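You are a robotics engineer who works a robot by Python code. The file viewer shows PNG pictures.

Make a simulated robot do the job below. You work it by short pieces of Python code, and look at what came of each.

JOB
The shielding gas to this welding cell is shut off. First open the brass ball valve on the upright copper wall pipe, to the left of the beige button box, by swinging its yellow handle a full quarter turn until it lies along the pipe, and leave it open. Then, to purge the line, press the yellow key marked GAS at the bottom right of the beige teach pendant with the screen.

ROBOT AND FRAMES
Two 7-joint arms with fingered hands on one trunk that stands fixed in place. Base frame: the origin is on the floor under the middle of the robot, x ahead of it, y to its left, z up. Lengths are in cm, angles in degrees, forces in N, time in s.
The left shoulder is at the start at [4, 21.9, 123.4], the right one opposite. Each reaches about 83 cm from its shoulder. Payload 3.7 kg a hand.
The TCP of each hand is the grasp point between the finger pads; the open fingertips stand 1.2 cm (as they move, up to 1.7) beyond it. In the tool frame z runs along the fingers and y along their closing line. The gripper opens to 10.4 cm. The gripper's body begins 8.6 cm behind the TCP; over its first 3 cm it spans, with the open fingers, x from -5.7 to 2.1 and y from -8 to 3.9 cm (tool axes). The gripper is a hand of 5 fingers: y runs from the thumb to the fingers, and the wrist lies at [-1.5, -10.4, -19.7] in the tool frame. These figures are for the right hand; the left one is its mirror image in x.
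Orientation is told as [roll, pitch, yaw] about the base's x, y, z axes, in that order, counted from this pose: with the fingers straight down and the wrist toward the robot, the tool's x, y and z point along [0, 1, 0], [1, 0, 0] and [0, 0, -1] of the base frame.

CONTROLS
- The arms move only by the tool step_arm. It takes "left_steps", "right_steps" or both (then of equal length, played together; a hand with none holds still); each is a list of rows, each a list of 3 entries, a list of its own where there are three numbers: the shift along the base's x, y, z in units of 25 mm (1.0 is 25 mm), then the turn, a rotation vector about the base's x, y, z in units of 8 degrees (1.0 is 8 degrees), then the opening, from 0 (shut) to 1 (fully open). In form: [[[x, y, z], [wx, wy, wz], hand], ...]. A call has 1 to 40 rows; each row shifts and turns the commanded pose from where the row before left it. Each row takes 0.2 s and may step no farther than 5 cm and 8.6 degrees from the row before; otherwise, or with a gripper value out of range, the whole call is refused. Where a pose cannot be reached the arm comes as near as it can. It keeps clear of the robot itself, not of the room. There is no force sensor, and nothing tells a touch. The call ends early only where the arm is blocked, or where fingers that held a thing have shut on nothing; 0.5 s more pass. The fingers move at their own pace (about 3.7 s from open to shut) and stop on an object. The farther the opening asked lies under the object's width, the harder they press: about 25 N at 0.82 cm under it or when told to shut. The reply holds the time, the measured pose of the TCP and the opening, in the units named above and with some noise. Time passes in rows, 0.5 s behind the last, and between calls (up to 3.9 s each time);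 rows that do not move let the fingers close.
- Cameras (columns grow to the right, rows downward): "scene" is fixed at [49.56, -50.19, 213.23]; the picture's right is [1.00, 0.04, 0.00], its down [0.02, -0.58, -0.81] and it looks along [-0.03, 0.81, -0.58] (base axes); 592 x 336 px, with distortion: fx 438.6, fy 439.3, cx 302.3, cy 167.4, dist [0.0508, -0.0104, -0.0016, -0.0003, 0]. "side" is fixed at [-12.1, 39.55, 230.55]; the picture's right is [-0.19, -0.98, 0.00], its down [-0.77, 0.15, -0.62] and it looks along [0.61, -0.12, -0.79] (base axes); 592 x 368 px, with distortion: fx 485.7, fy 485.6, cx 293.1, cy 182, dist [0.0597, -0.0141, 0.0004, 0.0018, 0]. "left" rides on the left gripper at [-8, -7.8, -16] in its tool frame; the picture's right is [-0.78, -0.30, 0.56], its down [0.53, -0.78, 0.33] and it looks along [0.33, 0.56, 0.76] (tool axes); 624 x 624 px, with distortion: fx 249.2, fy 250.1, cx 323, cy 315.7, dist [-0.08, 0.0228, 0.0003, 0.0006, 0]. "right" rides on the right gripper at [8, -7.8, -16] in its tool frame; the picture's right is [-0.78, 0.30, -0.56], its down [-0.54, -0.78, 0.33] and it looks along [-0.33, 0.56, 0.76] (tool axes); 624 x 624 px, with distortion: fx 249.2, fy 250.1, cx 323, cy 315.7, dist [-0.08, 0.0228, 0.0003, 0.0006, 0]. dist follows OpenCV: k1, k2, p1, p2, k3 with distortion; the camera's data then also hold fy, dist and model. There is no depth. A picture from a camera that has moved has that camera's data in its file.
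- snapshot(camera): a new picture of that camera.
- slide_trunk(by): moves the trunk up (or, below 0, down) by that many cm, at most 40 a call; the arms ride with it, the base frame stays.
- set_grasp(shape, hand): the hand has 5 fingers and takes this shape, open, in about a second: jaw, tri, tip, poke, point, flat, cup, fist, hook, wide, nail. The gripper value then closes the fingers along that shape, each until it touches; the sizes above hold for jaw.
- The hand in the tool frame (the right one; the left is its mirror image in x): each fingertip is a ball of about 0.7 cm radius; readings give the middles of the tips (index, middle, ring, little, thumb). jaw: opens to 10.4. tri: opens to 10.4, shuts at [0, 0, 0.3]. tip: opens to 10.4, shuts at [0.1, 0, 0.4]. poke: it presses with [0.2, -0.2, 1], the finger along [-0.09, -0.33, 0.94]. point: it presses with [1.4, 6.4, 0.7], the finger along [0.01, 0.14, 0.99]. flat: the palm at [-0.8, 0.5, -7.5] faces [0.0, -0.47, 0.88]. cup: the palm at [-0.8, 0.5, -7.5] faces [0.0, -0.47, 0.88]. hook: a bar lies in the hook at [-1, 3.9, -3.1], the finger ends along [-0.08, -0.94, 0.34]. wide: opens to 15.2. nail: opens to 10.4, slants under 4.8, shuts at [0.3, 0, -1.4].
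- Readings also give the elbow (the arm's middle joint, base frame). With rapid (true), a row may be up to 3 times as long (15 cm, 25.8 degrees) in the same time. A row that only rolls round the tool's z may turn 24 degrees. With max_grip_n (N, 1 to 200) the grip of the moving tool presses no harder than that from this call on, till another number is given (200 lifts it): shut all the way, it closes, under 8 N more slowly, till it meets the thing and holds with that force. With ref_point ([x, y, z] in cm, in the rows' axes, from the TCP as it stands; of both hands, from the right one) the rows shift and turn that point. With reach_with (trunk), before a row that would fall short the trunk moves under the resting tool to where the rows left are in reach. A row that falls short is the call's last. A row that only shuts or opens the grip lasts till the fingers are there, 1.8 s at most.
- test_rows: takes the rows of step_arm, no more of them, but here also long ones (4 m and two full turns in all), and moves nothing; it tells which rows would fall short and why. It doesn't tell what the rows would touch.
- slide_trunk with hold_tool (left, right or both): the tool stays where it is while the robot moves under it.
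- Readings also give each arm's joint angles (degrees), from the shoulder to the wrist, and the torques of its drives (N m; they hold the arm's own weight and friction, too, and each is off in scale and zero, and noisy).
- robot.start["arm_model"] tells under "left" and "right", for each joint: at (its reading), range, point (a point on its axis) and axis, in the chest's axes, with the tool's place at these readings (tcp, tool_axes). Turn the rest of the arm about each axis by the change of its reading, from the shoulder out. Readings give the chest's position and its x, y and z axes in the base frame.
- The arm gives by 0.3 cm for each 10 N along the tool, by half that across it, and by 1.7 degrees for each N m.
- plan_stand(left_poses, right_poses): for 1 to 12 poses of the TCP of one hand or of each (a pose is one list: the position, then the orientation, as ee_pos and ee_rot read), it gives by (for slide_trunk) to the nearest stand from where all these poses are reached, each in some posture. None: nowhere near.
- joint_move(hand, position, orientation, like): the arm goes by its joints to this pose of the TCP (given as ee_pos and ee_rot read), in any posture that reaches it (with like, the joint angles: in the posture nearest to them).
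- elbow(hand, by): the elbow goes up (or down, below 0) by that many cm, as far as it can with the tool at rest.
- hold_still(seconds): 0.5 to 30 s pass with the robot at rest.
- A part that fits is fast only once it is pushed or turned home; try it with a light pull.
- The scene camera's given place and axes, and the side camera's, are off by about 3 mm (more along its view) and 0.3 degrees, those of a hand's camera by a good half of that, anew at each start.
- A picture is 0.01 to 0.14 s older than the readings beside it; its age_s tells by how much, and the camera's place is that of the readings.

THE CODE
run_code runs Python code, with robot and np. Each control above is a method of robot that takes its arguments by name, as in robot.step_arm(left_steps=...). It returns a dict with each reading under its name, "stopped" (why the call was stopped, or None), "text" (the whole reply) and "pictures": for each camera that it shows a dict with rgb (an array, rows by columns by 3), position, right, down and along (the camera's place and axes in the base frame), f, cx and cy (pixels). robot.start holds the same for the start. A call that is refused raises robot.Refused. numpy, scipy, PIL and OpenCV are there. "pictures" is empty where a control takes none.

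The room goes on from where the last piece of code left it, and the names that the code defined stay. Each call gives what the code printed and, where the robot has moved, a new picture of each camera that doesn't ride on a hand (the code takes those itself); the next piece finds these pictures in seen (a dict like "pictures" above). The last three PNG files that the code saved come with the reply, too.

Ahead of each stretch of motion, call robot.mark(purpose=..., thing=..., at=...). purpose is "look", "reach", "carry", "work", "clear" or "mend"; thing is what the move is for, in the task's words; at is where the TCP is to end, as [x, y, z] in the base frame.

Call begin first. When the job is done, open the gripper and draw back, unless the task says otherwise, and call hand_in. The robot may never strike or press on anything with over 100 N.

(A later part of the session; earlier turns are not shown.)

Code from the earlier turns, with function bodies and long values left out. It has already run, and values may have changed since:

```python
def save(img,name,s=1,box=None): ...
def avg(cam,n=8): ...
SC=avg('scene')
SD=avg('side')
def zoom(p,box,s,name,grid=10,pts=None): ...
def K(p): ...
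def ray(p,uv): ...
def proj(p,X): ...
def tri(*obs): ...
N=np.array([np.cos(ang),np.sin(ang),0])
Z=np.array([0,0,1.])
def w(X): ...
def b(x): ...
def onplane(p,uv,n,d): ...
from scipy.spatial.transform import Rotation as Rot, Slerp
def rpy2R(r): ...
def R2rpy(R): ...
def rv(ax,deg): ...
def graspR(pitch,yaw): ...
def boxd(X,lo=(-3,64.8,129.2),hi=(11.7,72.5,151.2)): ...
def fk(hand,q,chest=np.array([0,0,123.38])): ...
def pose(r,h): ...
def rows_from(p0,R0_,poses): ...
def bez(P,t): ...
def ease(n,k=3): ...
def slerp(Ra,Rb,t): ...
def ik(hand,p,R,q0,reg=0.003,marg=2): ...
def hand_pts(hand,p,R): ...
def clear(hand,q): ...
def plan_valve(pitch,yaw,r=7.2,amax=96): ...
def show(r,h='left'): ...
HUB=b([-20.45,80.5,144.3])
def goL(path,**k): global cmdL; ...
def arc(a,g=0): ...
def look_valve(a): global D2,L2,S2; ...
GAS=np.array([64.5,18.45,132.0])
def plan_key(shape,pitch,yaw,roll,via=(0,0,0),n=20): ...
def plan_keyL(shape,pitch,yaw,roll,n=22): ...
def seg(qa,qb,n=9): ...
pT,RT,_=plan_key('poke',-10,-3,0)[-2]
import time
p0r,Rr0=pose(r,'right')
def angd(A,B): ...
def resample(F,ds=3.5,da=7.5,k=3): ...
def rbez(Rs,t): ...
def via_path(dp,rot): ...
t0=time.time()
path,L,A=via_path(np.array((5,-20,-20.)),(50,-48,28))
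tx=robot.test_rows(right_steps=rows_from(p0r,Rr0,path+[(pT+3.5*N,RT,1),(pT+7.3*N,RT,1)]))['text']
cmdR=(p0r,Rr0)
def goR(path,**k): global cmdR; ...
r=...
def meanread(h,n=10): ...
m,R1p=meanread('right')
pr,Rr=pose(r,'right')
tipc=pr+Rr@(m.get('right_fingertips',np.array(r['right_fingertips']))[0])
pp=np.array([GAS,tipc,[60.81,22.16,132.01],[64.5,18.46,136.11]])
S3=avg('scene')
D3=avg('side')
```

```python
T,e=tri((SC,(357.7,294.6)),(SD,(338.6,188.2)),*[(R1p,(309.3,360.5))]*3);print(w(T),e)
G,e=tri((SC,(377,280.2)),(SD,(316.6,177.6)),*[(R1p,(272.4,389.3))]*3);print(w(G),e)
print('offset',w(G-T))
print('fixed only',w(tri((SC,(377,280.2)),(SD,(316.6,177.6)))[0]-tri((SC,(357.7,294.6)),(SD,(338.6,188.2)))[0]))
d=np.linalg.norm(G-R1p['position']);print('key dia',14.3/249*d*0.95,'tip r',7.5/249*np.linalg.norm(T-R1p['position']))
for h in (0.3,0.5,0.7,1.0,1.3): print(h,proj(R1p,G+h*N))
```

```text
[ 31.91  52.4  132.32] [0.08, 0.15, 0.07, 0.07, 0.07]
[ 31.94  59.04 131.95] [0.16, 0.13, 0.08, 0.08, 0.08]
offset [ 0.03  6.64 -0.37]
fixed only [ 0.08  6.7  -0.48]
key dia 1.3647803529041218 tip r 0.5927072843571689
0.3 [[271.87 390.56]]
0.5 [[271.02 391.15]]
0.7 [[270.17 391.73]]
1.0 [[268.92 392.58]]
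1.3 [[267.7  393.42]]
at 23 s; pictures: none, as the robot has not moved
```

```python
pa=cmdR[0]+b([0,0,-0.33])
path=[(cmdR[0]+b([0,0.9,-0.12]),RT,1),(cmdR[0]+b([0,2.6,-0.28]),RT,1)]+[(pa+d*N,RT,1) for d in (4.2,5.3,5.9,6.3,6.6,6.85)]
robot.mark(purpose='work',thing='yellow key marked GAS on the teach pendant',at=path[-1][0].tolist())
r=goR(path)
def look_key():
    global R2p,S4,D4
    m,R2p=meanread('right',6)
    zoom(R2p,(190,190,390,420),5,'a.png',pts=proj(R2p,np.array([G,G+0.5*N,G+1.1*N])))
    S4=avg('scene');D4=avg('side')
    zoom(S4,(335,255,405,320),14,'b.png',pts=proj(SC,G));zoom(D4,(295,155,365,210),14,'c.png',pts=proj(SD,G))
look_key()
```

```text
None 25.5 pos [64.56, 17.8, 131.81] wall [ 32.66  58.47 131.81] rot [-176.8, -79.6, -135.3] w 0.0
 q [67.4, -7.2, -53.7, 52.7, 45.7, 33.9, 1.6] tau [15.61, -2.77, 3.79, 2.81, 0.21, -0.57, -0.2] elbow [ 34.81  12.12 112.62] chest [-0.15, 0.04, 123.37]
 tips [[0.32, -0.15, 0.31], [-0.87, -0.42, -4.7], [-2.46, -0.66, -5.52], [-3.73, -0.85, -6.1], [0.55, -0.32, -4.04]]
 cmd [ 32.4   58.72 131.7 ] [-177.   -80.  -135.4]
at 26 s; pictures: scene, side, a.png, b.png, c.png
```

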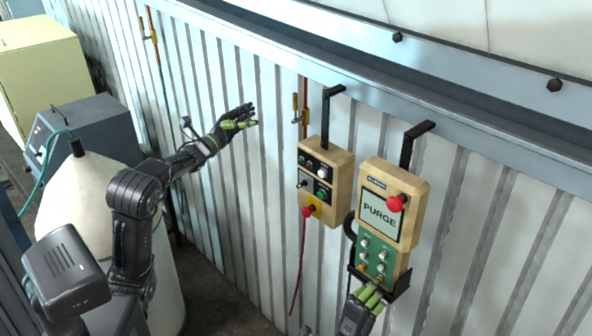

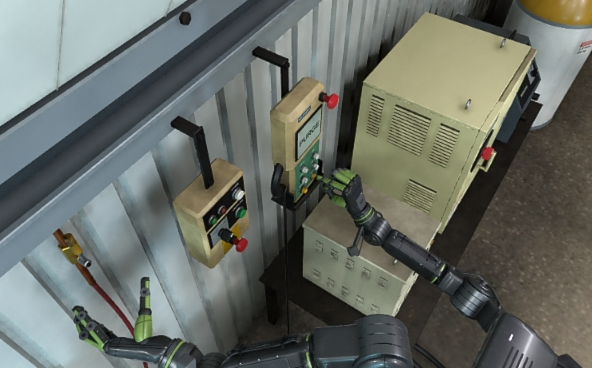

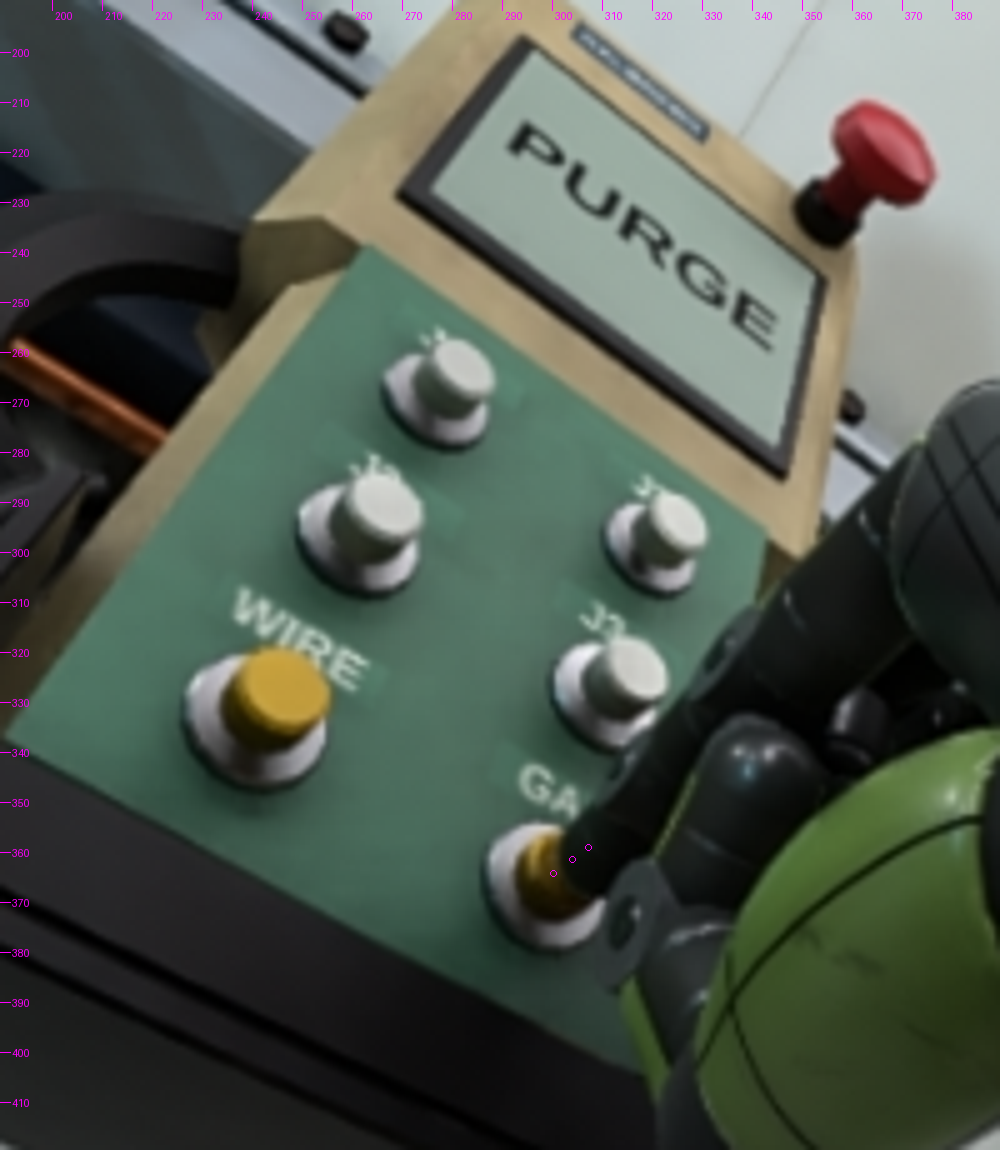

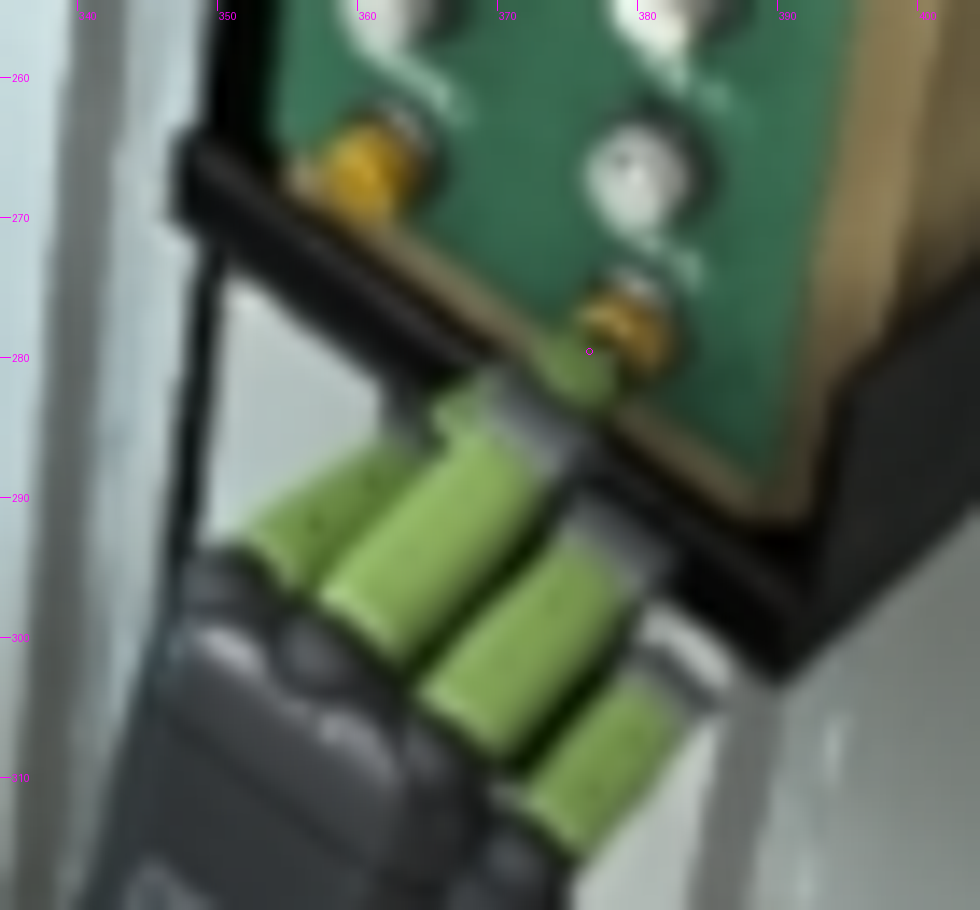

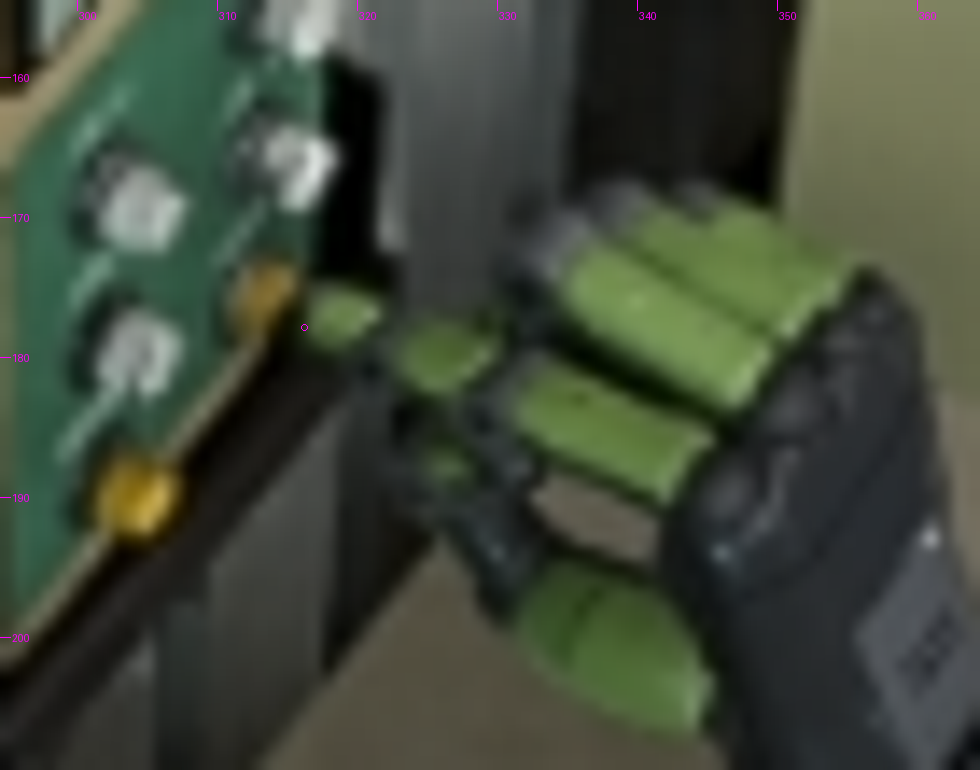

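```python
pb=cmdR[0]
path=[(pb-d*N,RT,1) for d in (0.5,1.4,3.2,6,9,11.8,13.4,14)]
tx=robot.test_rows(right_steps=rows_from(*cmdR,path))['text'];print(tx)
if tx.startswith('every'):
    robot.mark(purpose='clear',thing='yellow key marked GAS on the teach pendant',at=path[-1][0].tolist())
    r=goR(path)
    m,R3p=meanread('right',4);zoom(R3p,(0,150,400,500),3,'a.png')
    S5=avg('scene');zoom(S5,(270,70,450,320),4.5,'b.png')
    D5=avg('side');zoom(D5,(35,190,165,310),8,'c.png',pts=proj(SD,np.array([HUB+Z*x for x in (0,3.9,9.35)])))
```

```text
every row is in reach
right fingertips at the last pose, as now bent (base frame): [[54.6, 8.8, 131.8], [52.2, 4.4, 130.6], [52.9, 2.8, 130.2], [53.4, 1.5, 129.9], [51.5, 5.9, 130.8]]
None 28.3 pos [54.6, 8.44, 131.75] wall [ 32.33  44.8  131.75] rot [-176.2, -80.0, -136.2] w 0.0
 q [47.3, 9.3, -42.4, 97.8, 62.2, 14.2, -23.7] tau [12.68, -1.79, 5.62, 4.19, 0.02, 0.57, 0.02] elbow [ 38.13   2.33 102.91] chest [0.26, 0.16, 123.29]
 tips [[0.29, 0.13, 0.28], [-0.87, -0.42, -4.7], [-2.46, -0.66, -5.52], [-3.73, -0.85, -6.1], [0.55, -0.32, -4.04]]
 cmd [ 32.4   44.72 131.7 ] [-177.   -80.  -135.4]
at 28 s; pictures: scene, side, a.png, b.png, c.png
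```

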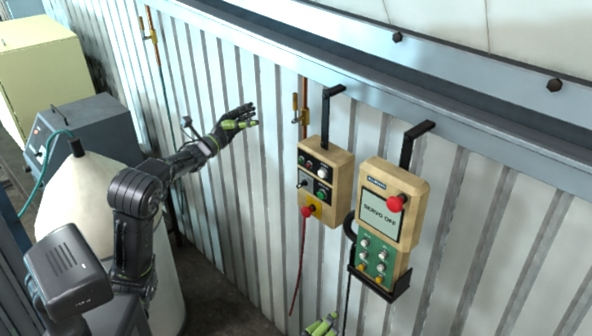

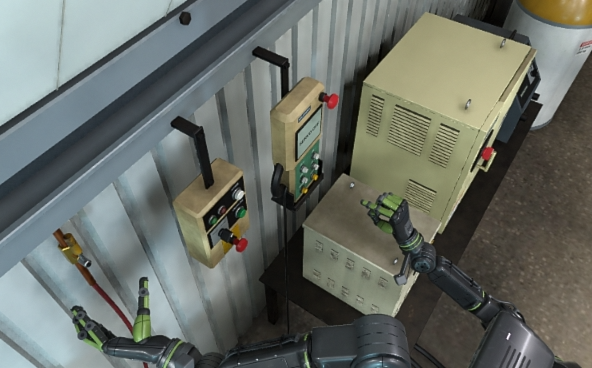

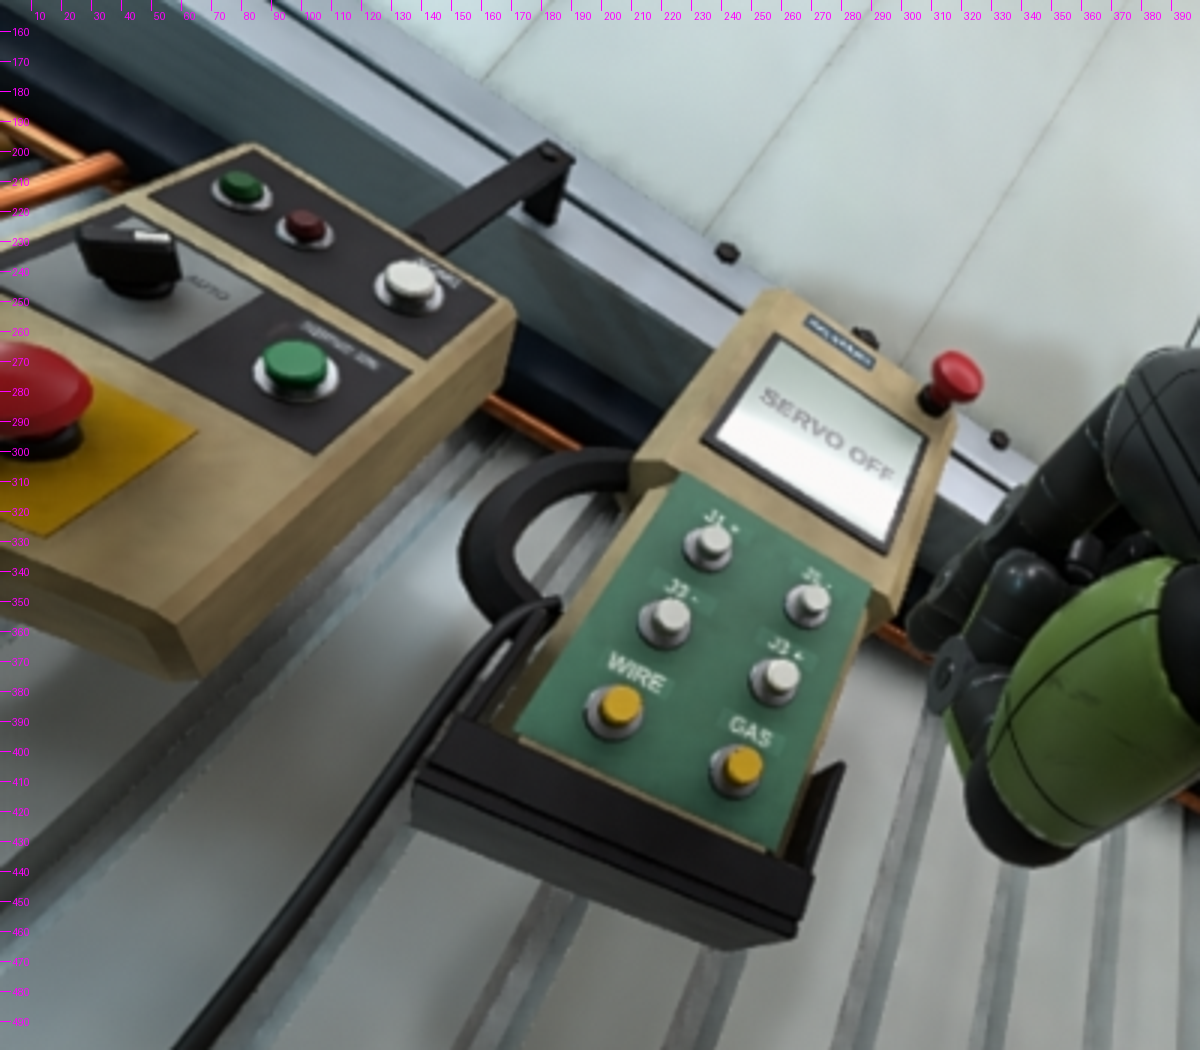

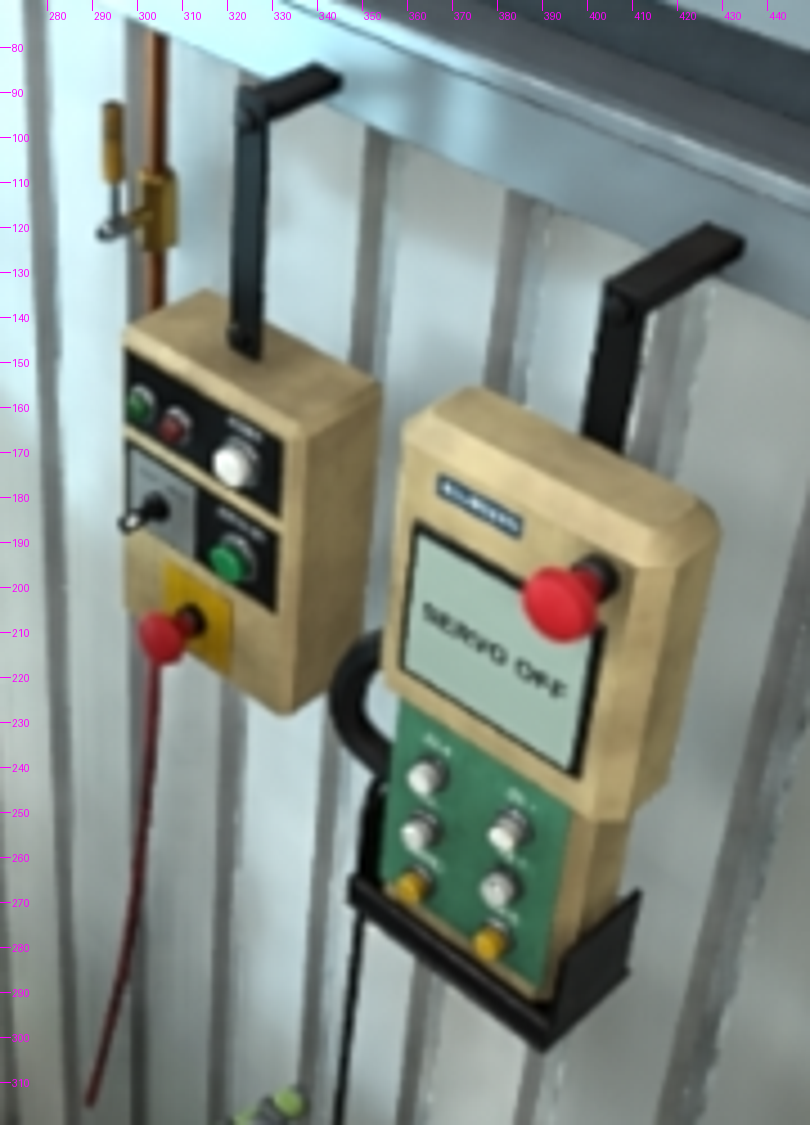

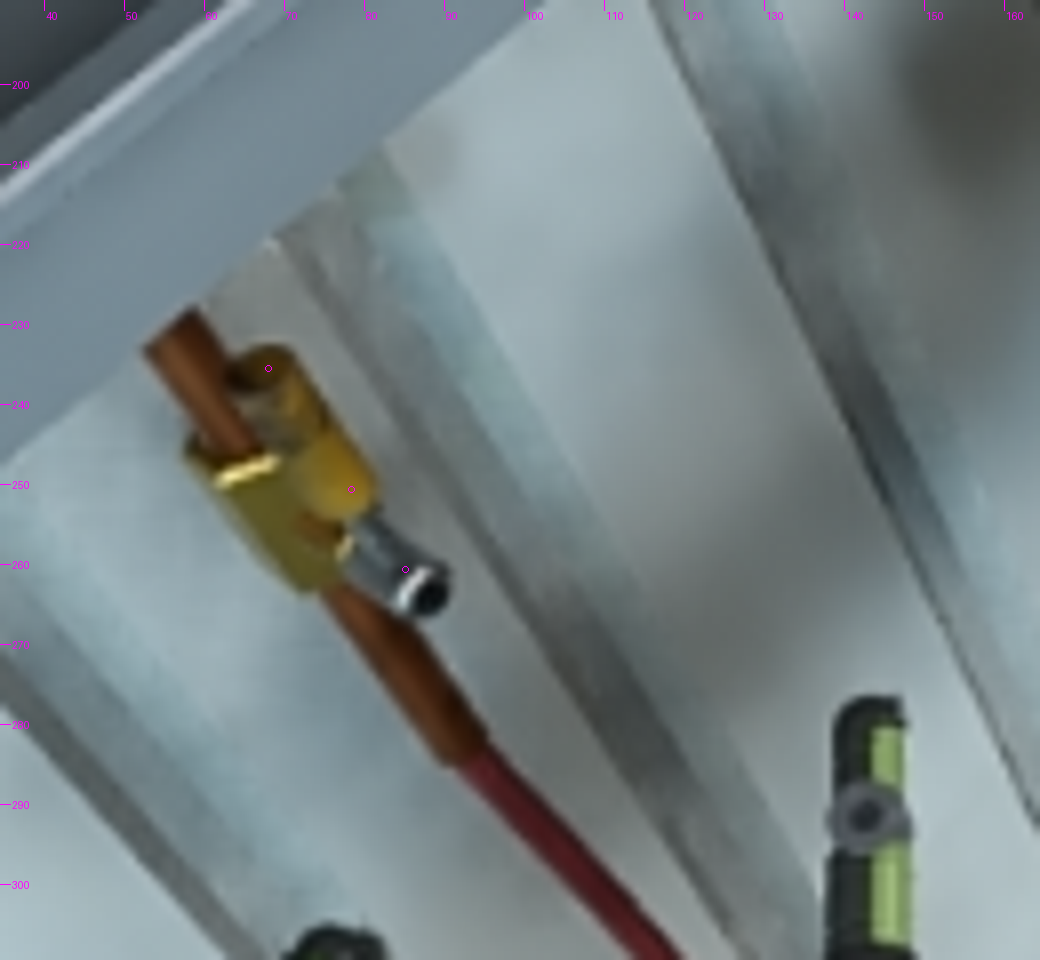

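```python
robot.mark(purpose='clear',thing='yellow key marked GAS on the teach pendant',at=cmdR[0].tolist())
r=robot.set_grasp(shape='jaw',hand='right');show(r,'right');show(r,'left')
```

```text
None 29.2 pos [54.61, 8.46, 131.76] wall [ 32.32  44.82 131.76] rot [-176.3, -80.0, -136.0] w 9.61
 q [47.3, 9.3, -42.4, 97.8, 62.2, 14.3, -23.6] tau [12.75, -1.15, 5.53, 4.29, -0.06, 0.65, -0.01] elbow [ 38.13   2.33 102.91] chest [0.26, 0.16, 123.29]
 tips [[0.5, 5.19, 0.51], [-1.04, 5.59, 0.51], [-2.8, 5.1, 0.17], [-4.29, 5.03, -1.51], [0.1, -5.67, 0.2]]
None 29.2 pos [30.92, 63.78, 150.18] wall [-23.7   66.8  150.18] rot [-105.2, 4.2, 104.5] w 10.41
 q [167.6, -4.8, 103.1, 115.9, 150.1, 43.8, 143.0] tau [4.76, -6.46, -1.92, -6.19, 0.43, 0.9, -0.08] elbow [ -7.29  22.83 154.27] chest [0.26, 0.16, 123.29]
 tips [[-0.55, 5.9, 0.25], [1.2, 5.86, 0.43], [2.72, 6.08, 0.0], [4.22, 5.39, -1.78], [-0.02, -5.78, 0.24]]
at 29 s; pictures: scene, side
```

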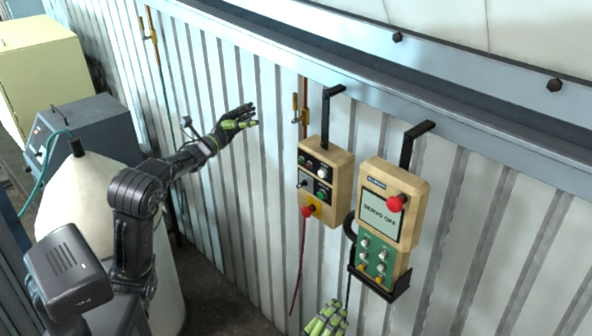

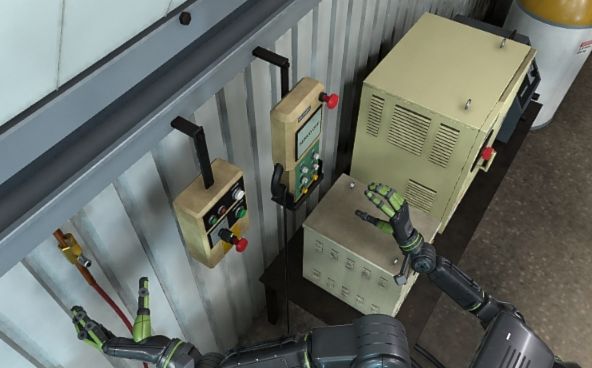

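Request:
hand_in()

```text
Handed in.
```

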